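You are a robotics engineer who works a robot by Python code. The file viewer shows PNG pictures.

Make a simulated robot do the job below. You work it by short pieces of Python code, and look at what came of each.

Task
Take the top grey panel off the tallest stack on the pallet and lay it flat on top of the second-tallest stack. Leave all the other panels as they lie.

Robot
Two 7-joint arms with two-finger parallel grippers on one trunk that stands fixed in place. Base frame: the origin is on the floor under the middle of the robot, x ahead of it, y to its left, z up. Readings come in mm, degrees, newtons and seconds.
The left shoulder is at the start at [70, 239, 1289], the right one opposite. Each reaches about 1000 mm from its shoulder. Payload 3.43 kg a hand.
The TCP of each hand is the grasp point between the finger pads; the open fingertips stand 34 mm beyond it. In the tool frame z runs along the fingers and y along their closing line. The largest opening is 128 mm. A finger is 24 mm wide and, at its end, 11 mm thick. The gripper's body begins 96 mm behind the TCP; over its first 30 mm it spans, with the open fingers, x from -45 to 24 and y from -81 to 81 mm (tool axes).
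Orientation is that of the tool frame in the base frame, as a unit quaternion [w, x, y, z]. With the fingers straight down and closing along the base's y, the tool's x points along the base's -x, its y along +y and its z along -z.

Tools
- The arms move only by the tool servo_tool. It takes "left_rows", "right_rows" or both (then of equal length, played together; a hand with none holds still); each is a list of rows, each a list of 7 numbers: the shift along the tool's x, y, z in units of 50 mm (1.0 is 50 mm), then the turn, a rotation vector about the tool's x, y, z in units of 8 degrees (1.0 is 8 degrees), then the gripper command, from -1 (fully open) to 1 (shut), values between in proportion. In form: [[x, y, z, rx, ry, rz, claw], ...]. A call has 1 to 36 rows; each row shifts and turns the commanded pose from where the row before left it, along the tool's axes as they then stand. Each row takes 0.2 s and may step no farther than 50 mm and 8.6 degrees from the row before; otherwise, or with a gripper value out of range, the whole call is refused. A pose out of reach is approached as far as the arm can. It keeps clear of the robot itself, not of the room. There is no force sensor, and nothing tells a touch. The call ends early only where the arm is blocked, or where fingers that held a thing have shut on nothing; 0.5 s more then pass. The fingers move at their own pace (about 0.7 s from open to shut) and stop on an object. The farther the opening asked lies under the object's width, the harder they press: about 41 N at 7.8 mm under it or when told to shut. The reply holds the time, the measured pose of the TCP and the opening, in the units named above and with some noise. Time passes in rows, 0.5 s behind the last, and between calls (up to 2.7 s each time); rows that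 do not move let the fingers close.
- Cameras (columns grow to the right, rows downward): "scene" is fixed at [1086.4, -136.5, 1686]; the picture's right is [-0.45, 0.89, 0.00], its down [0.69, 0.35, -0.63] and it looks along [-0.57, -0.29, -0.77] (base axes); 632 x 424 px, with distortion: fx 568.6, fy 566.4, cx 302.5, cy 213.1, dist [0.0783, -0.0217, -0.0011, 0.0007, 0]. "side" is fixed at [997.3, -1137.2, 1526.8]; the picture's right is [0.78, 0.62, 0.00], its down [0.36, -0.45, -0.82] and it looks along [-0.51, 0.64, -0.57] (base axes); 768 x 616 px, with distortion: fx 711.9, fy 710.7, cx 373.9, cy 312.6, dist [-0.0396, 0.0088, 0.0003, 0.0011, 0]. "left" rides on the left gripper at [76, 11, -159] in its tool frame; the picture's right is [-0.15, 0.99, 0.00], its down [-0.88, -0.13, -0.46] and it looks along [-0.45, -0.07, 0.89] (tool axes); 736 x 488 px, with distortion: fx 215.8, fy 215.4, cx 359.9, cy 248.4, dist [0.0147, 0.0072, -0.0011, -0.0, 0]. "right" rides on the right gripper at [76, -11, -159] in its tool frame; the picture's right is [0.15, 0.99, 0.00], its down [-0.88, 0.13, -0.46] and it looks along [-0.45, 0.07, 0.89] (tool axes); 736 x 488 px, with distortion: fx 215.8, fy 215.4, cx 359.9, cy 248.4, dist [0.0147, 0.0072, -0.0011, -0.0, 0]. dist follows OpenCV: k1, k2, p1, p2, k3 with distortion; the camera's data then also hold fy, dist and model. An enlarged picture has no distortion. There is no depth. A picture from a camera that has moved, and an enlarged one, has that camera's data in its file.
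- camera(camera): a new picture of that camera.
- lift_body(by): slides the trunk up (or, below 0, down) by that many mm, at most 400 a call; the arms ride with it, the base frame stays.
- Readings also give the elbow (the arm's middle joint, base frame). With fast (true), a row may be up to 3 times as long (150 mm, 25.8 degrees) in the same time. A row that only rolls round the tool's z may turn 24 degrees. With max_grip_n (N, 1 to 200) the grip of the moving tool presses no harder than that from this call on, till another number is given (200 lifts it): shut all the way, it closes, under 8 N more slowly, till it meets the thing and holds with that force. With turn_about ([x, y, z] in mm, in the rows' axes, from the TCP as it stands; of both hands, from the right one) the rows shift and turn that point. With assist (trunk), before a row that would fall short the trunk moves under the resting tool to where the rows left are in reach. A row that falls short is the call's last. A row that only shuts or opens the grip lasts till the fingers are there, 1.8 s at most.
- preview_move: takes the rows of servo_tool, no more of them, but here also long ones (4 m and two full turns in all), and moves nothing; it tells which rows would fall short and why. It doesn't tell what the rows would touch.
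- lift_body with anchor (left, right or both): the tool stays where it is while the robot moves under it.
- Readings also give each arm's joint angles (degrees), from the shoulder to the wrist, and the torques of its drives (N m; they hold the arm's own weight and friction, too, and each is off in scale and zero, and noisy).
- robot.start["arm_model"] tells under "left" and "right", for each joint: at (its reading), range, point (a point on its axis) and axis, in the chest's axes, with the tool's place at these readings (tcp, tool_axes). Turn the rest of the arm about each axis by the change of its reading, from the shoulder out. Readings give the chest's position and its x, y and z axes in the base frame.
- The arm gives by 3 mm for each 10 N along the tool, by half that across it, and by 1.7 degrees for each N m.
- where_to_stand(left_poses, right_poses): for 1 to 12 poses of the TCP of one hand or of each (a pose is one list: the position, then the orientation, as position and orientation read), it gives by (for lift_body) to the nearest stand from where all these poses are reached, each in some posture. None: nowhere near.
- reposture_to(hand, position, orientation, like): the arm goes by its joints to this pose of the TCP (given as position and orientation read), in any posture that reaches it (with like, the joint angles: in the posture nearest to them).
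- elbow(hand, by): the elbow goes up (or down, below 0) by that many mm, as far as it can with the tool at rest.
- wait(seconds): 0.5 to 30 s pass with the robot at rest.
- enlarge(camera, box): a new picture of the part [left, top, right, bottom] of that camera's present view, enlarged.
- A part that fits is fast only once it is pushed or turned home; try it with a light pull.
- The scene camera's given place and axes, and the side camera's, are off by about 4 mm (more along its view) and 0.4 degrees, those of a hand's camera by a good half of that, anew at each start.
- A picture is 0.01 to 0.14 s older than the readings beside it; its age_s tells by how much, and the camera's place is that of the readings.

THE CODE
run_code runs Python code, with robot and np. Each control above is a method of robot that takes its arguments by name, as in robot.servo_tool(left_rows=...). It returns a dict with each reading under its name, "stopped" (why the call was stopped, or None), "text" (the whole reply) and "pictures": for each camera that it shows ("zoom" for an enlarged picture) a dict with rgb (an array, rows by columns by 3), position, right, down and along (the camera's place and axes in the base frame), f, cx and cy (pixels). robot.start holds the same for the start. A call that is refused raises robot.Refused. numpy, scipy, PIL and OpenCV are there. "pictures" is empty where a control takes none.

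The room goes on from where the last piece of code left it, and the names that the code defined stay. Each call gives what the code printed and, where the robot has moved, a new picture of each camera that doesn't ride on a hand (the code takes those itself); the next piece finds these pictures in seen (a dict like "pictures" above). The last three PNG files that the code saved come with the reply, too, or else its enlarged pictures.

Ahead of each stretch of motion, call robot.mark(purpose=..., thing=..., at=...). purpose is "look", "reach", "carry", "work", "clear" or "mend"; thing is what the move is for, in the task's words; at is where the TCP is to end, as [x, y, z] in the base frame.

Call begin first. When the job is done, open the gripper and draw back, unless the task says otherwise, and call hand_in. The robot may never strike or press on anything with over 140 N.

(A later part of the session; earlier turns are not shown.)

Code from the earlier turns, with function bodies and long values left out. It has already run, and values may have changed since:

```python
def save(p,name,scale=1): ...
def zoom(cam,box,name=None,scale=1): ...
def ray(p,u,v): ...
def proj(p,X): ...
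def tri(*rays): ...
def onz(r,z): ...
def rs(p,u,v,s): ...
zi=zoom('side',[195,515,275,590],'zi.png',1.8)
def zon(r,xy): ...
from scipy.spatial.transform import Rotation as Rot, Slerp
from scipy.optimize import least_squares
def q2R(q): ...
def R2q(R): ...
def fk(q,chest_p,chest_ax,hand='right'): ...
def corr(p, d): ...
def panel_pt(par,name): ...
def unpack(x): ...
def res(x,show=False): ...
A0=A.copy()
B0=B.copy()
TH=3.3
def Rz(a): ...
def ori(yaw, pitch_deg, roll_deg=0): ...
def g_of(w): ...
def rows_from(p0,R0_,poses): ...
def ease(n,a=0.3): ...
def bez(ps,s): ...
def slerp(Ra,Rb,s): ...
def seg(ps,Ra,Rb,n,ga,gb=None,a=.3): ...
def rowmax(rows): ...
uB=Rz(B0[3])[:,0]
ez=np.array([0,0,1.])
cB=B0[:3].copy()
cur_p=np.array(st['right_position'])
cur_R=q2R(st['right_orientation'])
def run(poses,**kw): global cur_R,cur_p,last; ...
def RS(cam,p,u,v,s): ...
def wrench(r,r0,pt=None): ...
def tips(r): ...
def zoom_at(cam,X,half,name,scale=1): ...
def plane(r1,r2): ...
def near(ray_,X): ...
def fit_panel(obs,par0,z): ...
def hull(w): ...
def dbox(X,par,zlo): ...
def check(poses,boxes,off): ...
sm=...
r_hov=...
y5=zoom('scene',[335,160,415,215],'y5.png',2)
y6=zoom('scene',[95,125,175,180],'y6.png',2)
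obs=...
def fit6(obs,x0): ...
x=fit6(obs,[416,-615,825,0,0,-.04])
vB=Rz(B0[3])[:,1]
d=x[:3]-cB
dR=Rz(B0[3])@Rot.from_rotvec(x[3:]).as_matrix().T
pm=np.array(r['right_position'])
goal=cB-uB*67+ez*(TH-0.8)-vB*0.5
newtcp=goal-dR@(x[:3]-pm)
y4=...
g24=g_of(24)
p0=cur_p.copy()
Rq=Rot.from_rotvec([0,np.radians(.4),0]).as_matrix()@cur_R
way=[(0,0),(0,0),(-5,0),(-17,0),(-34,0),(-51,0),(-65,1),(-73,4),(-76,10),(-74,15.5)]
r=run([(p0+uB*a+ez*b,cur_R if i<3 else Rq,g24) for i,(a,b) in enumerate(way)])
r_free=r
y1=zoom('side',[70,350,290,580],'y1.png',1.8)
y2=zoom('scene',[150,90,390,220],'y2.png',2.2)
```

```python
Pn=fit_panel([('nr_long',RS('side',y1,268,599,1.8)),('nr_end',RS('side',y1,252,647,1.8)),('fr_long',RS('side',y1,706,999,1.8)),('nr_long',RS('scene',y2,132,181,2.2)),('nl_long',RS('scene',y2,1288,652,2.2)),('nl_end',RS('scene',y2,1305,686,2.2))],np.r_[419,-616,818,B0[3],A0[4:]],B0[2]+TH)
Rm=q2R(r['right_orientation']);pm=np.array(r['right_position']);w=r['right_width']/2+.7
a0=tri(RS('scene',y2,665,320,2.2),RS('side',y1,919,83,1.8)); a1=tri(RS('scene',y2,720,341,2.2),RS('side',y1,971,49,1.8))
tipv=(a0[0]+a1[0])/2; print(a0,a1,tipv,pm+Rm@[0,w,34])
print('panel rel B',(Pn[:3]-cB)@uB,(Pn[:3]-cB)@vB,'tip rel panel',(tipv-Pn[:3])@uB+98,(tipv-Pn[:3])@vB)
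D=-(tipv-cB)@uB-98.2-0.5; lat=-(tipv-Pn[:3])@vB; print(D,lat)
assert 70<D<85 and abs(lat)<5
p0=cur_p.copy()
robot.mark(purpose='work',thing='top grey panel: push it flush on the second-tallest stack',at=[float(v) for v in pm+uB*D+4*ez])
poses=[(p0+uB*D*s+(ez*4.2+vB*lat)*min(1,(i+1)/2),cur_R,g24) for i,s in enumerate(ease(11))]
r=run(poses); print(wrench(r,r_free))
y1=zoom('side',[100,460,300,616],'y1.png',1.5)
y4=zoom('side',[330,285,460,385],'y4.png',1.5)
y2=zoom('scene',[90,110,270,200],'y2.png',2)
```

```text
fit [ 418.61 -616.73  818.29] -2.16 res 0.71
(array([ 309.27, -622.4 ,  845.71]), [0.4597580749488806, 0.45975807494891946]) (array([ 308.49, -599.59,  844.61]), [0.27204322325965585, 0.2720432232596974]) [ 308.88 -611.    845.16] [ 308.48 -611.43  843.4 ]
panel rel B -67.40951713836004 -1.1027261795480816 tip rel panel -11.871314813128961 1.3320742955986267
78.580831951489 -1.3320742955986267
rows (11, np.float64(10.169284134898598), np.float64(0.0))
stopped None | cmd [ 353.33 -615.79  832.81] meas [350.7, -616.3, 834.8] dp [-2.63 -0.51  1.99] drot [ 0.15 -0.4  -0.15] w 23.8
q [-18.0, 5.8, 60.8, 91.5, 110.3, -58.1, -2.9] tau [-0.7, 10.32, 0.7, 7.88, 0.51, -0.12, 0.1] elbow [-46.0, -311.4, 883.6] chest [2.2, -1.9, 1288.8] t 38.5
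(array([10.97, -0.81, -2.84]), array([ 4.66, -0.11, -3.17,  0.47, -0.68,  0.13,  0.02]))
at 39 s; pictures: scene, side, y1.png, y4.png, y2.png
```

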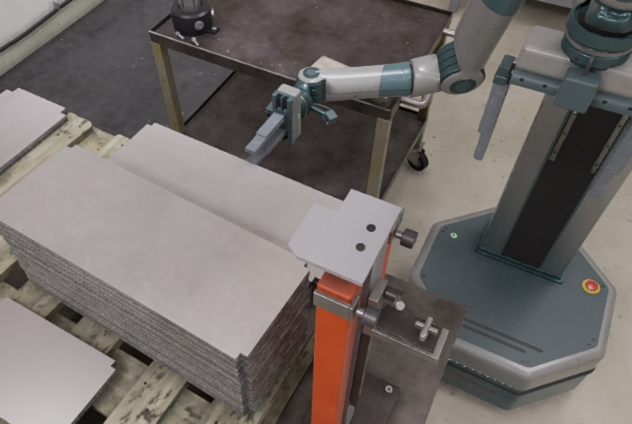

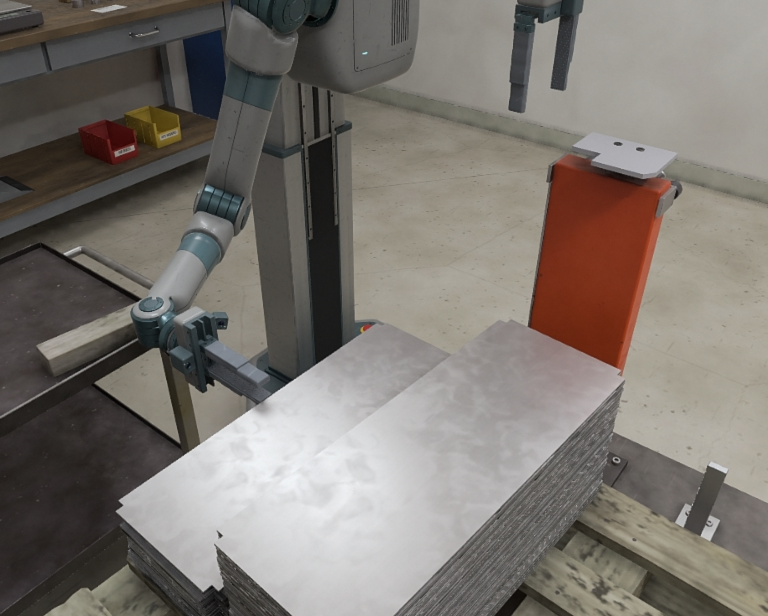

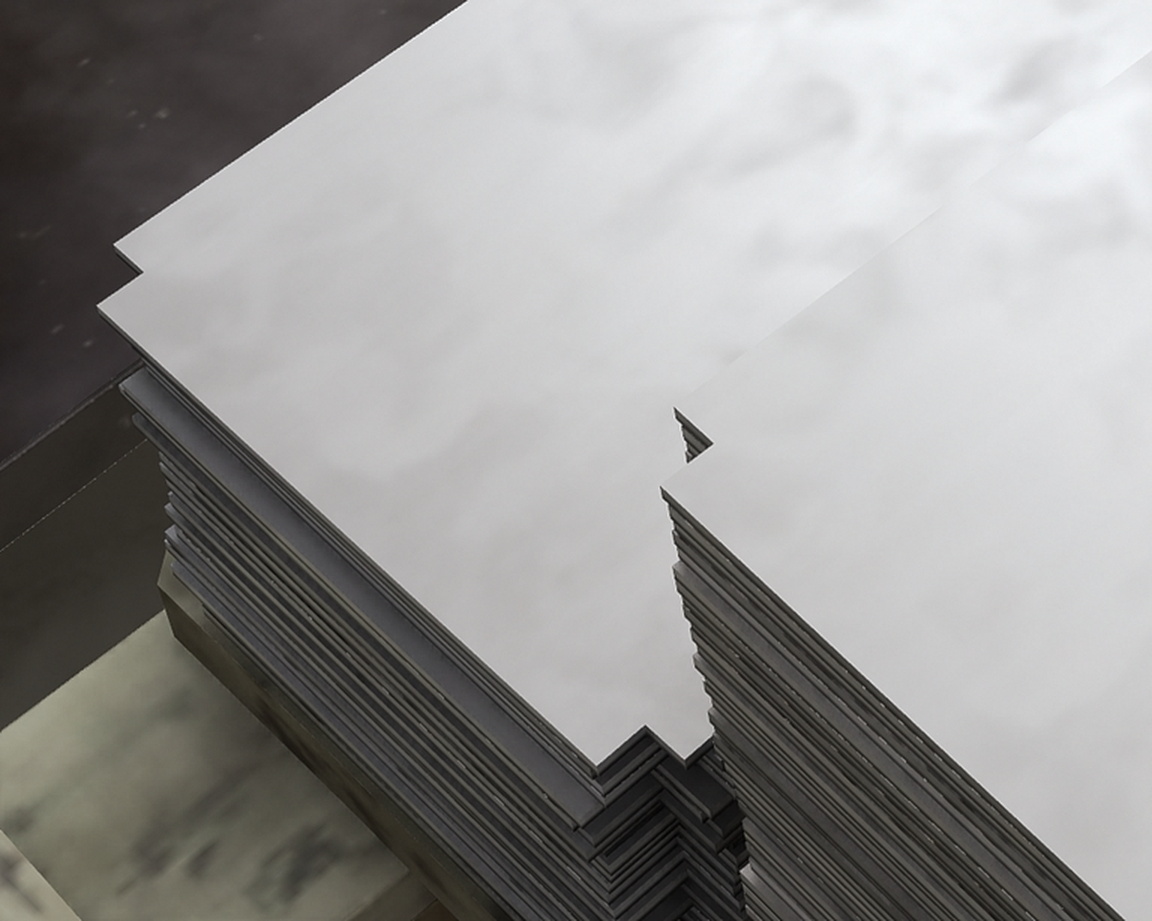

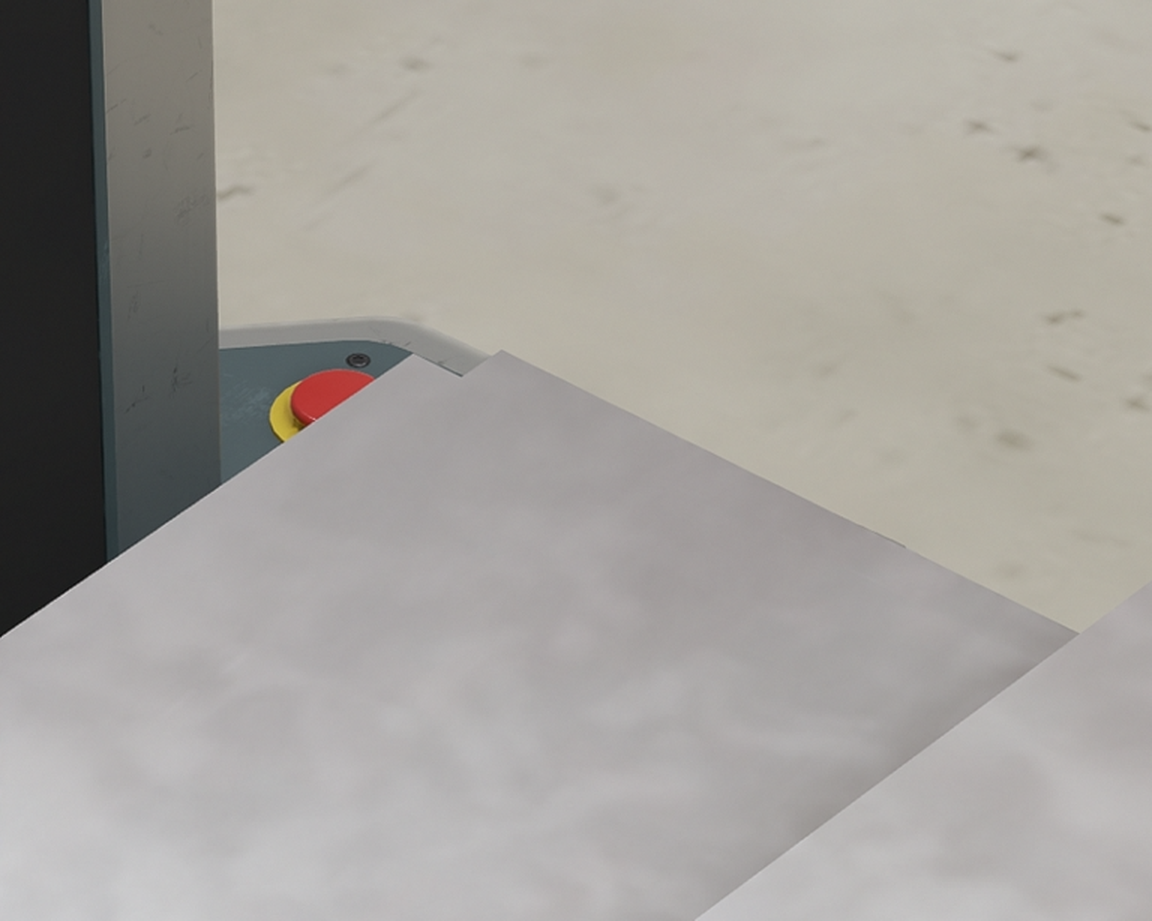

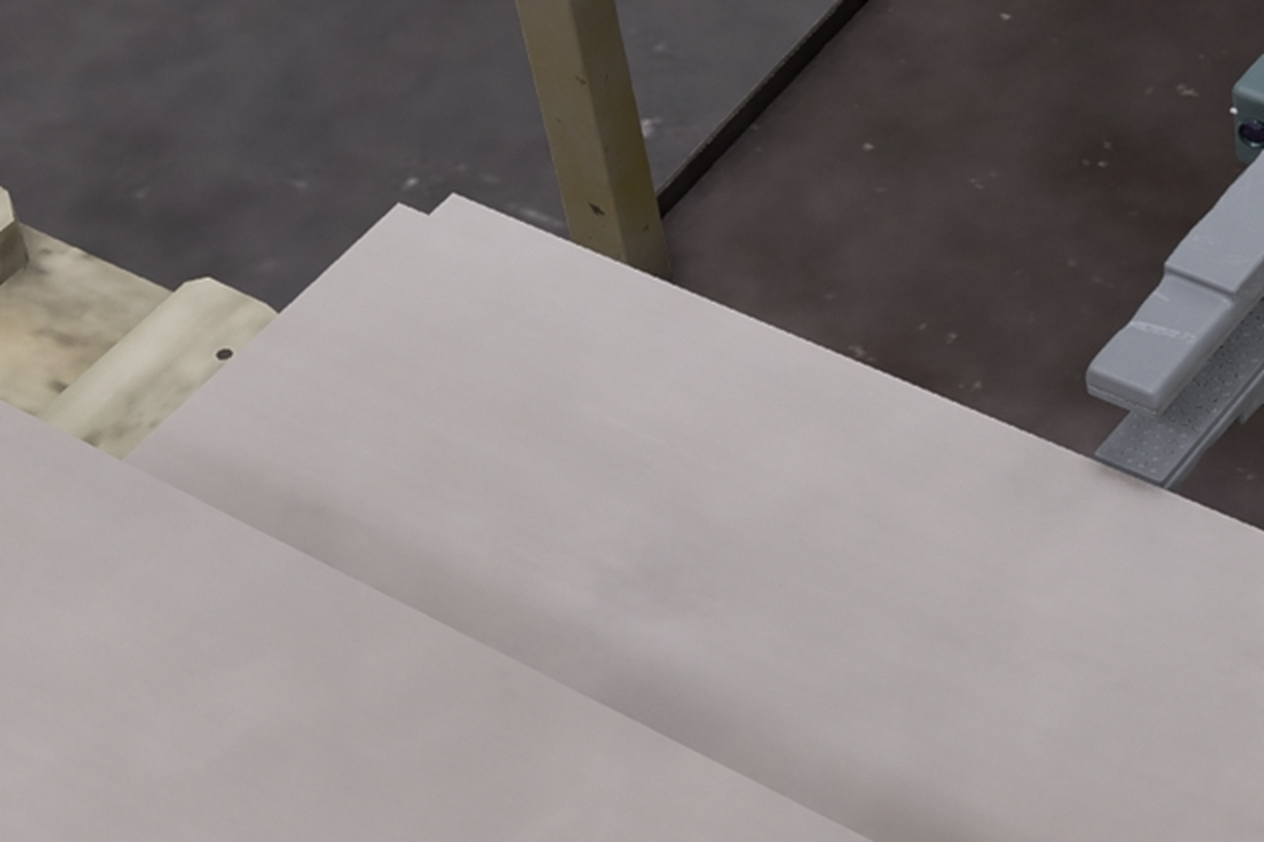

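```python
Pn=fit_panel([('nr_long',RS('side',y1,113,244,1.5)),('nr_end',RS('side',y1,96,305,1.5)),('fr_long',RS('side',y1,685,759,1.5)),('fr_end',RS('side',y1,596,766,1.5)),('nr_long',RS('scene',y2,454,192,2)),('nl_long',RS('side',y4,414,353,1.5)),('nl_end',RS('side',y4,501,350,1.5))],Pn,B0[2]+TH)
print('rel B',(Pn[:3]-cB)@uB,(Pn[:3]-cB)@vB,np.degrees(Pn[3]-B0[3]))
print(tri(RS('side',y1,113,244,1.5),RS('scene',y2,454,192,2)))
print('A second panel corner then/now',onz(RS('side',zi,433,458,1.8),A0[2]-TH),onz(RS('side',y1,659,486,1.5),A0[2]-TH))
```

```text
fit [ 481.46 -618.21  818.29] -1.91 res 0.75
rel B -4.549526000927077 -0.07300859622454689 0.3806947569383662
(array([ 375.28, -867.56,  818.9 ]), [0.15558670164427357, 0.15558670164422975])
A second panel corner then/now [ 598.82 -881.43  928.47] [ 593.54 -881.21  928.47]
at 39 s; pictures: none, as the robot has not moved
```

```python
p0=cur_p.copy()
r=run([(p0+uB*2,cur_R,g24),(p0+uB*3.5,cur_R,g24)])
p0=cur_p.copy(); tg=p0-uB*90+ez*170
robot.mark(purpose='clear',thing='top grey panel',at=[float(v) for v in tg])
poses=[(bez([p0,p0-uB*80+ez*15,tg],s),cur_R,g24+(-1-g24)*sm((s-.1)/.8)) for s in ease(9)]
r=run(poses)
y1=zoom('side',[100,460,300,616],'y1.png',1.5)
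y4=zoom('side',[330,285,460,385],'y4.png',1.5)
y3=robot.camera(camera='right')['pictures']['right'];save(y3,'y3.png',2)
```

```text
rows (2, np.float64(2.0000000000000195), np.float64(0.0))
stopped None | cmd [ 356.82 -615.93  832.81] meas [353.2, -614.9, 834.8] dp [-3.62  1.03  1.99] drot [ 0.1  -0.34 -0.21] w 23.9
q [-17.8, 5.9, 60.5, 91.5, 109.9, -57.8, -2.7] tau [-1.62, 11.5, 2.02, 7.54, 0.68, 0.07, 0.11] elbow [-44.8, -313.0, 879.9] chest [2.5, -2.0, 1288.8] t 39.3
rows (9, np.float64(38.15485680349241), np.float64(0.0))
stopped None | cmd [ 266.89 -612.32 1002.81] meas [263.1, -612.9, 1004.7] dp [-3.79 -0.58  1.89] drot [-0.01  0.12  0.25] w 127.3
q [-33.9, 7.9, 69.7, 117.0, 112.6, -53.8, 21.8] tau [-8.58, 10.67, 5.36, 6.19, 1.07, 0.39, 0.09] elbow [-155.2, -327.7, 935.1] chest [2.4, -2.2, 1288.8] t 41.6
at 42 s; pictures: scene, side, y1.png, y4.png, y3.png
```

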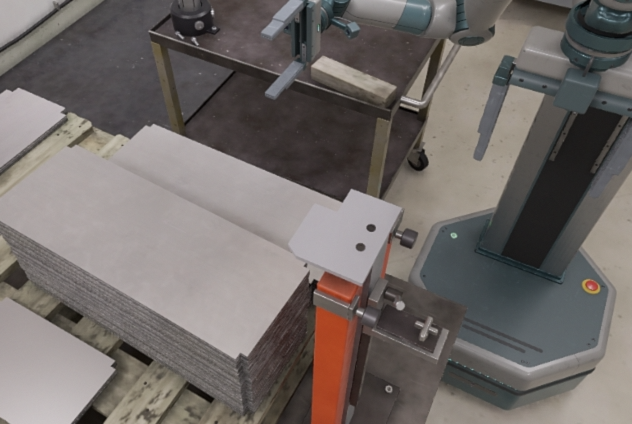

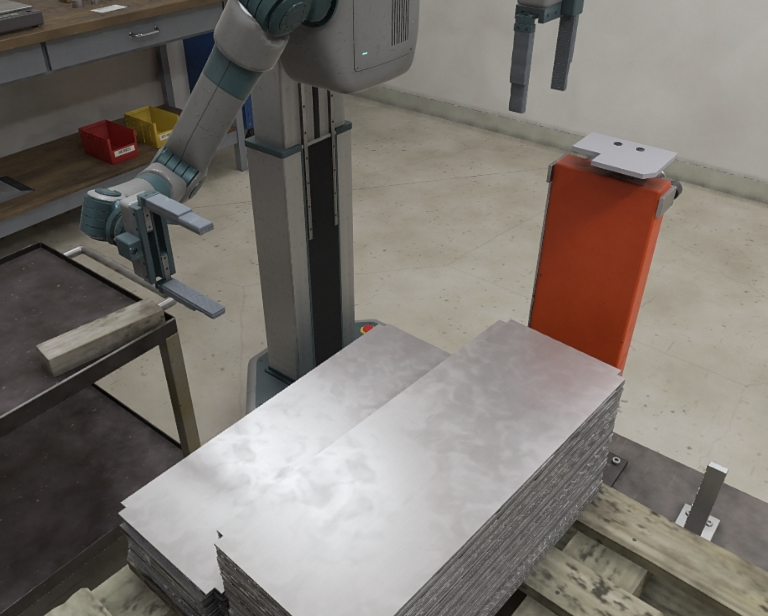

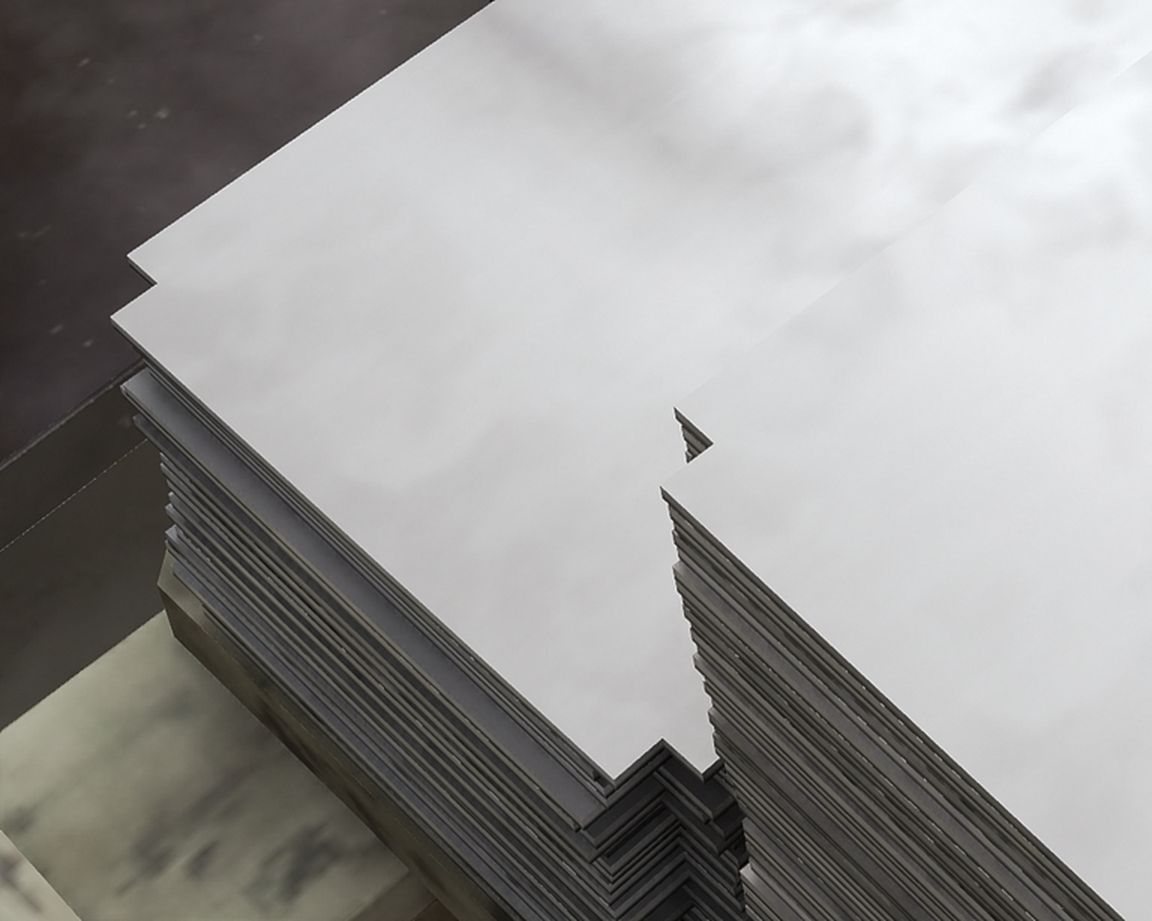

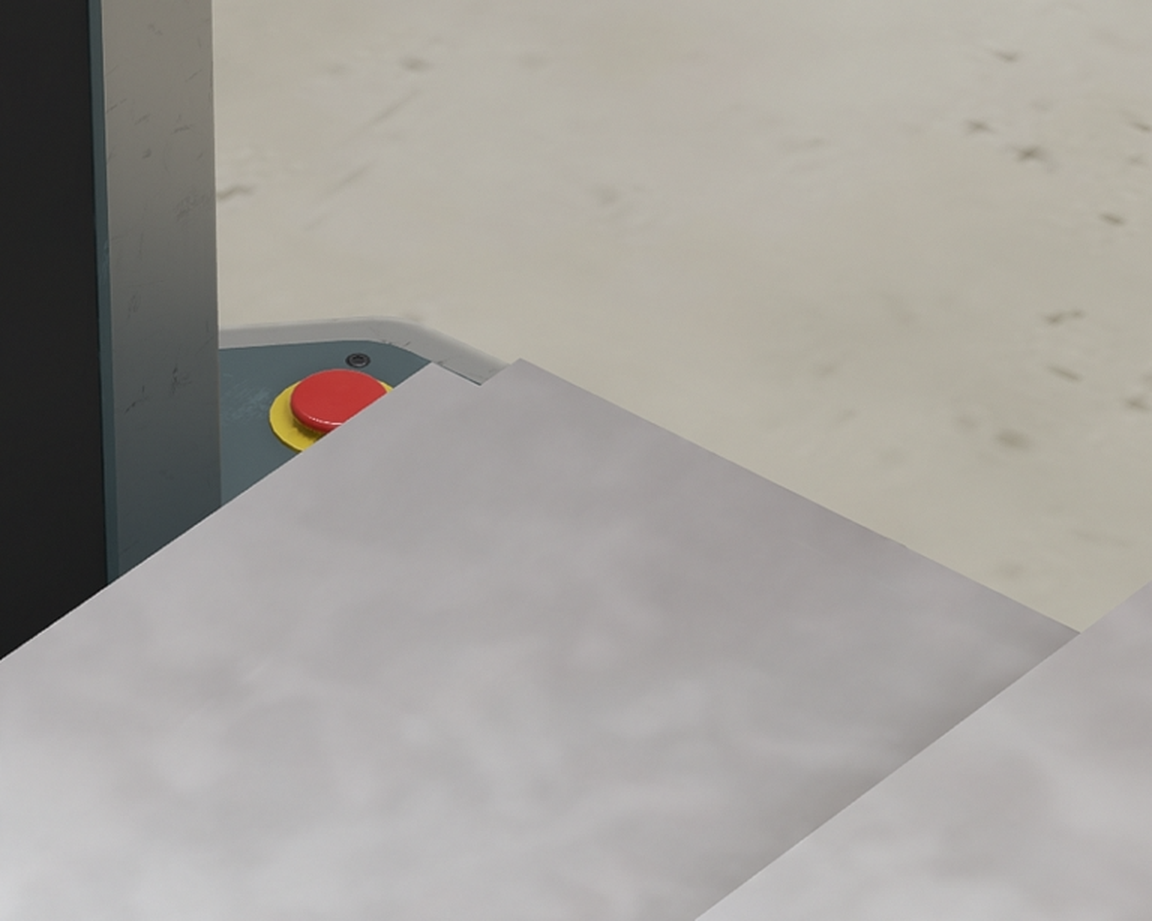

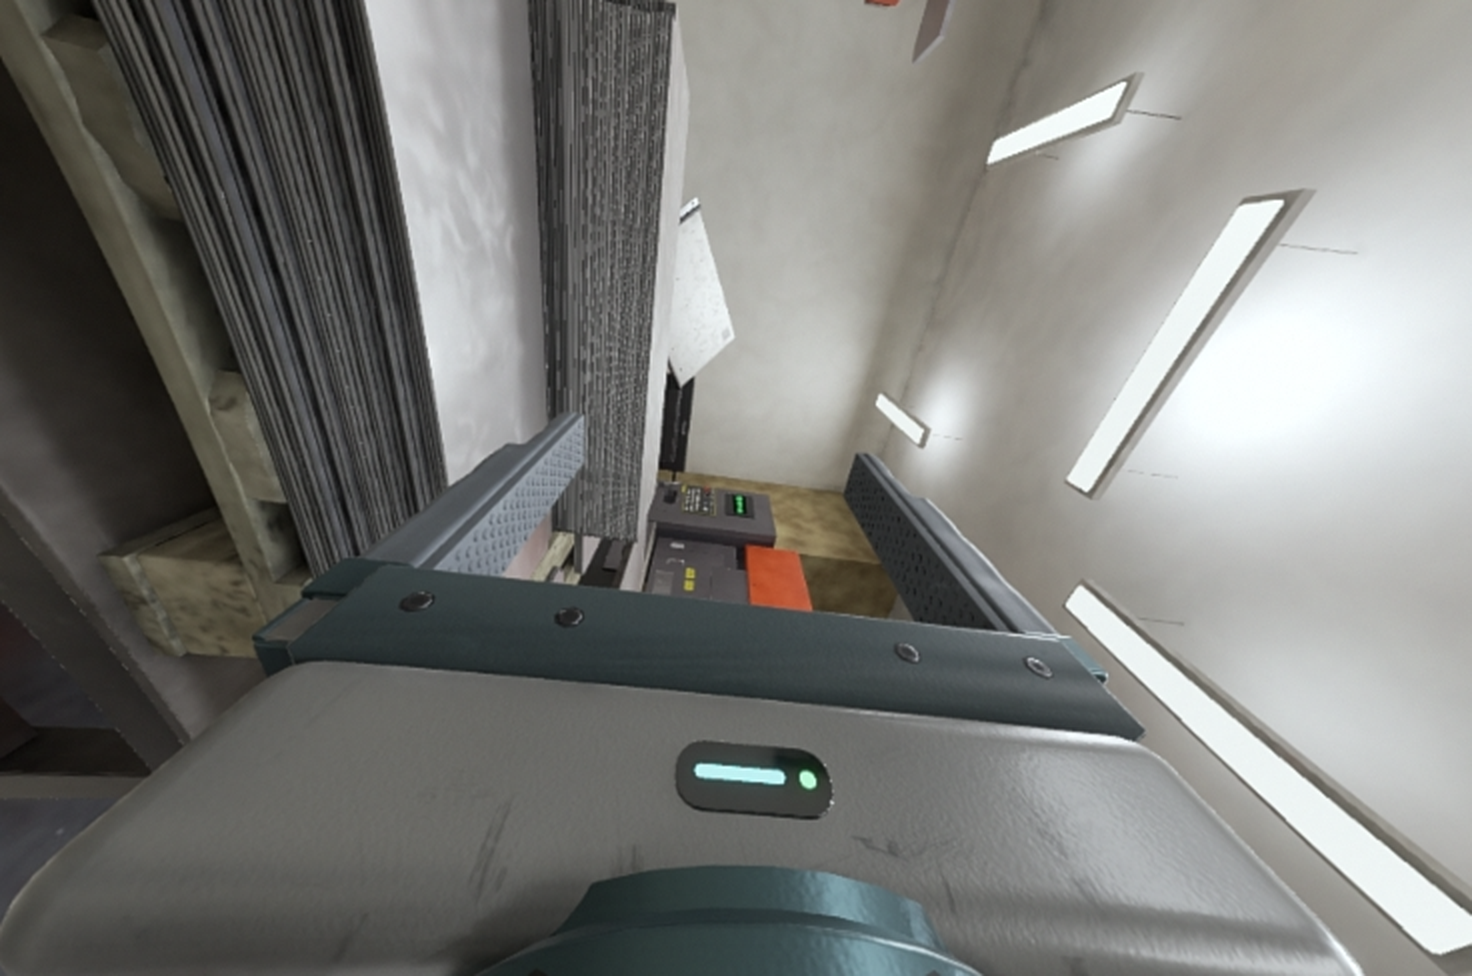

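```python
Pn=fit_panel([('nr_long',RS('side',y1,126,255,1.5)),('nr_end',RS('side',y1,110,317,1.5)),('fr_long',RS('side',y1,702,773,1.5)),('fr_end',RS('side',y1,613,780,1.5)),('nl_long',RS('side',y4,432,362,1.5)),('nl_end',RS('side',y4,520,358,1.5))],Pn,B0[2]+TH)
print('rel B',(Pn[:3]-cB)@uB,(Pn[:3]-cB)@vB,np.degrees(Pn[3]-B0[3]))
y7=zoom('side',[195,515,275,590],'y7.png',1.8)
y8=zoom('scene',[200,320,290,410],'y8.png',2)
```

```text
fit [ 486.27 -618.06  818.29] -1.86 res 0.5
rel B 0.2502996694401789 0.2778053883377581 0.43496356142637815
at 42 s; pictures: y7.png, y8.png
```

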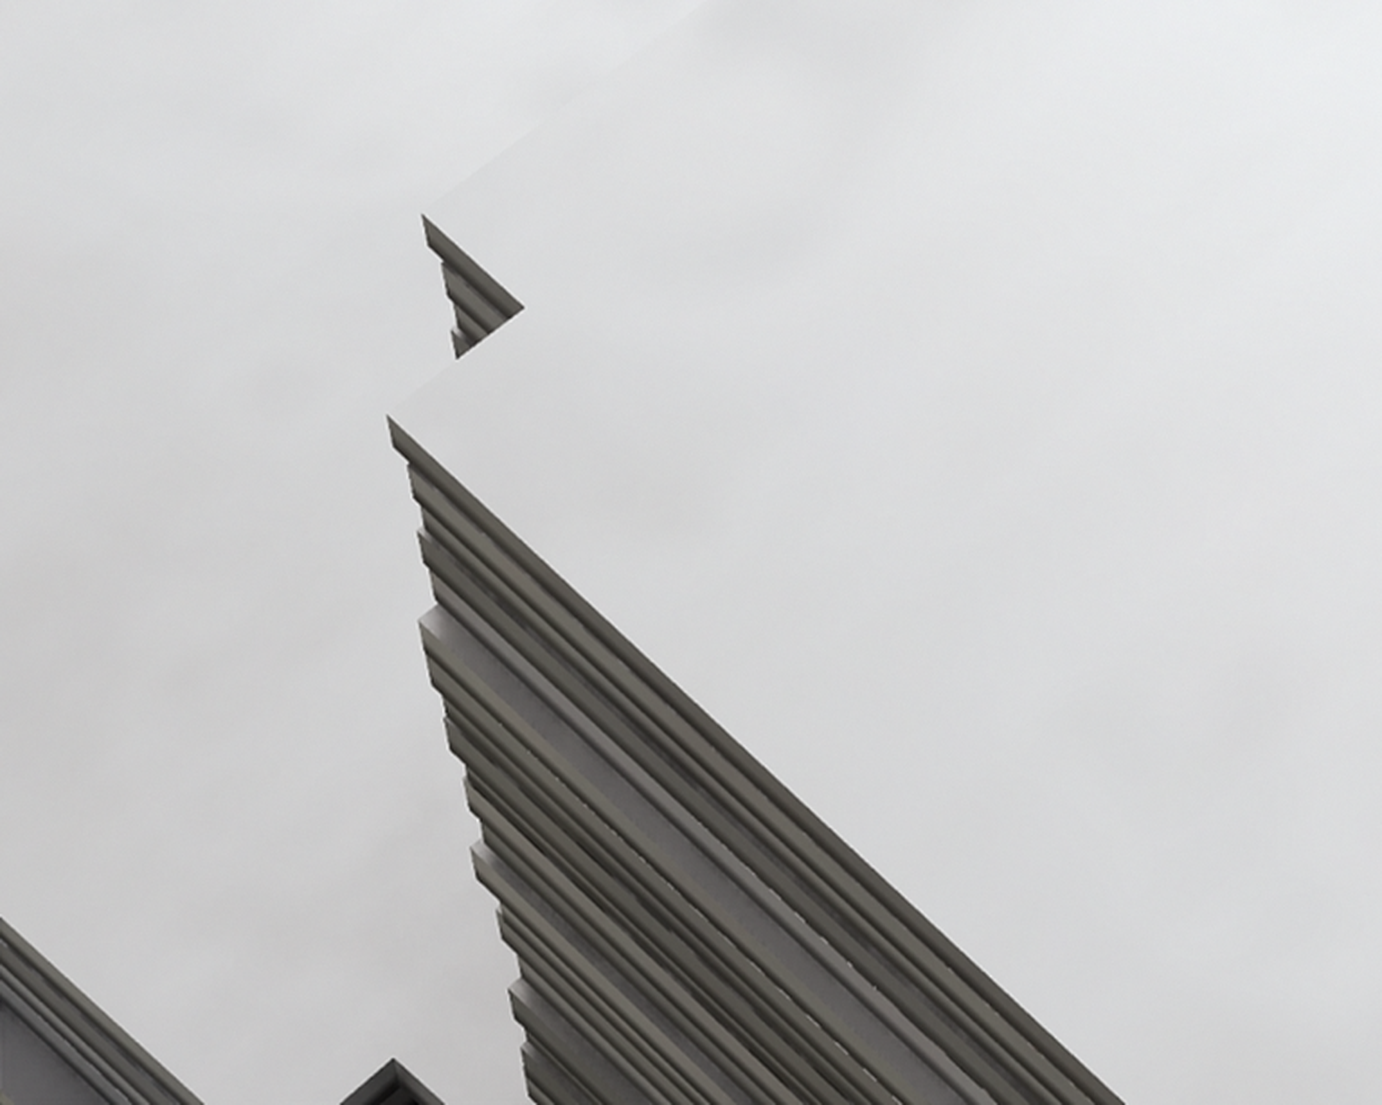

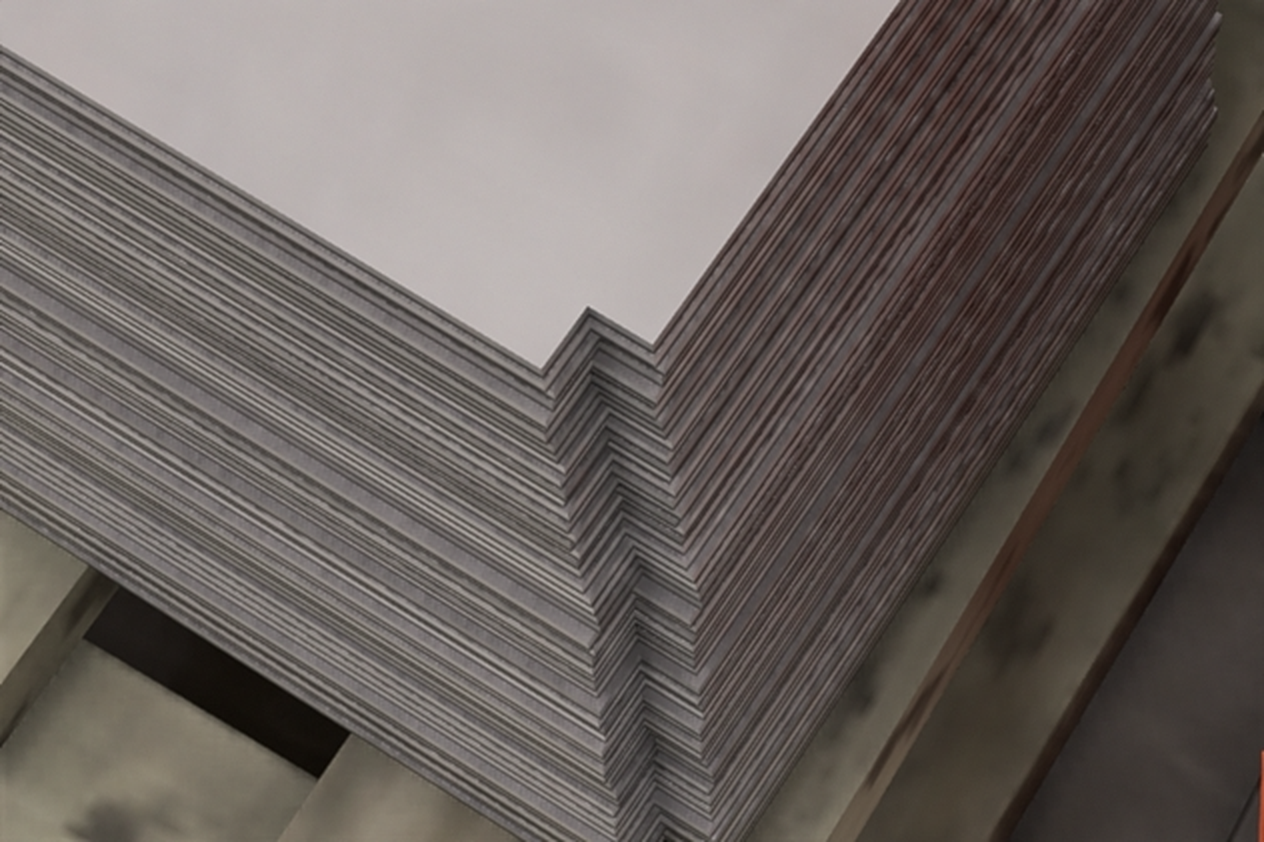

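Request:
hand_in()

```text
Handed in.
```

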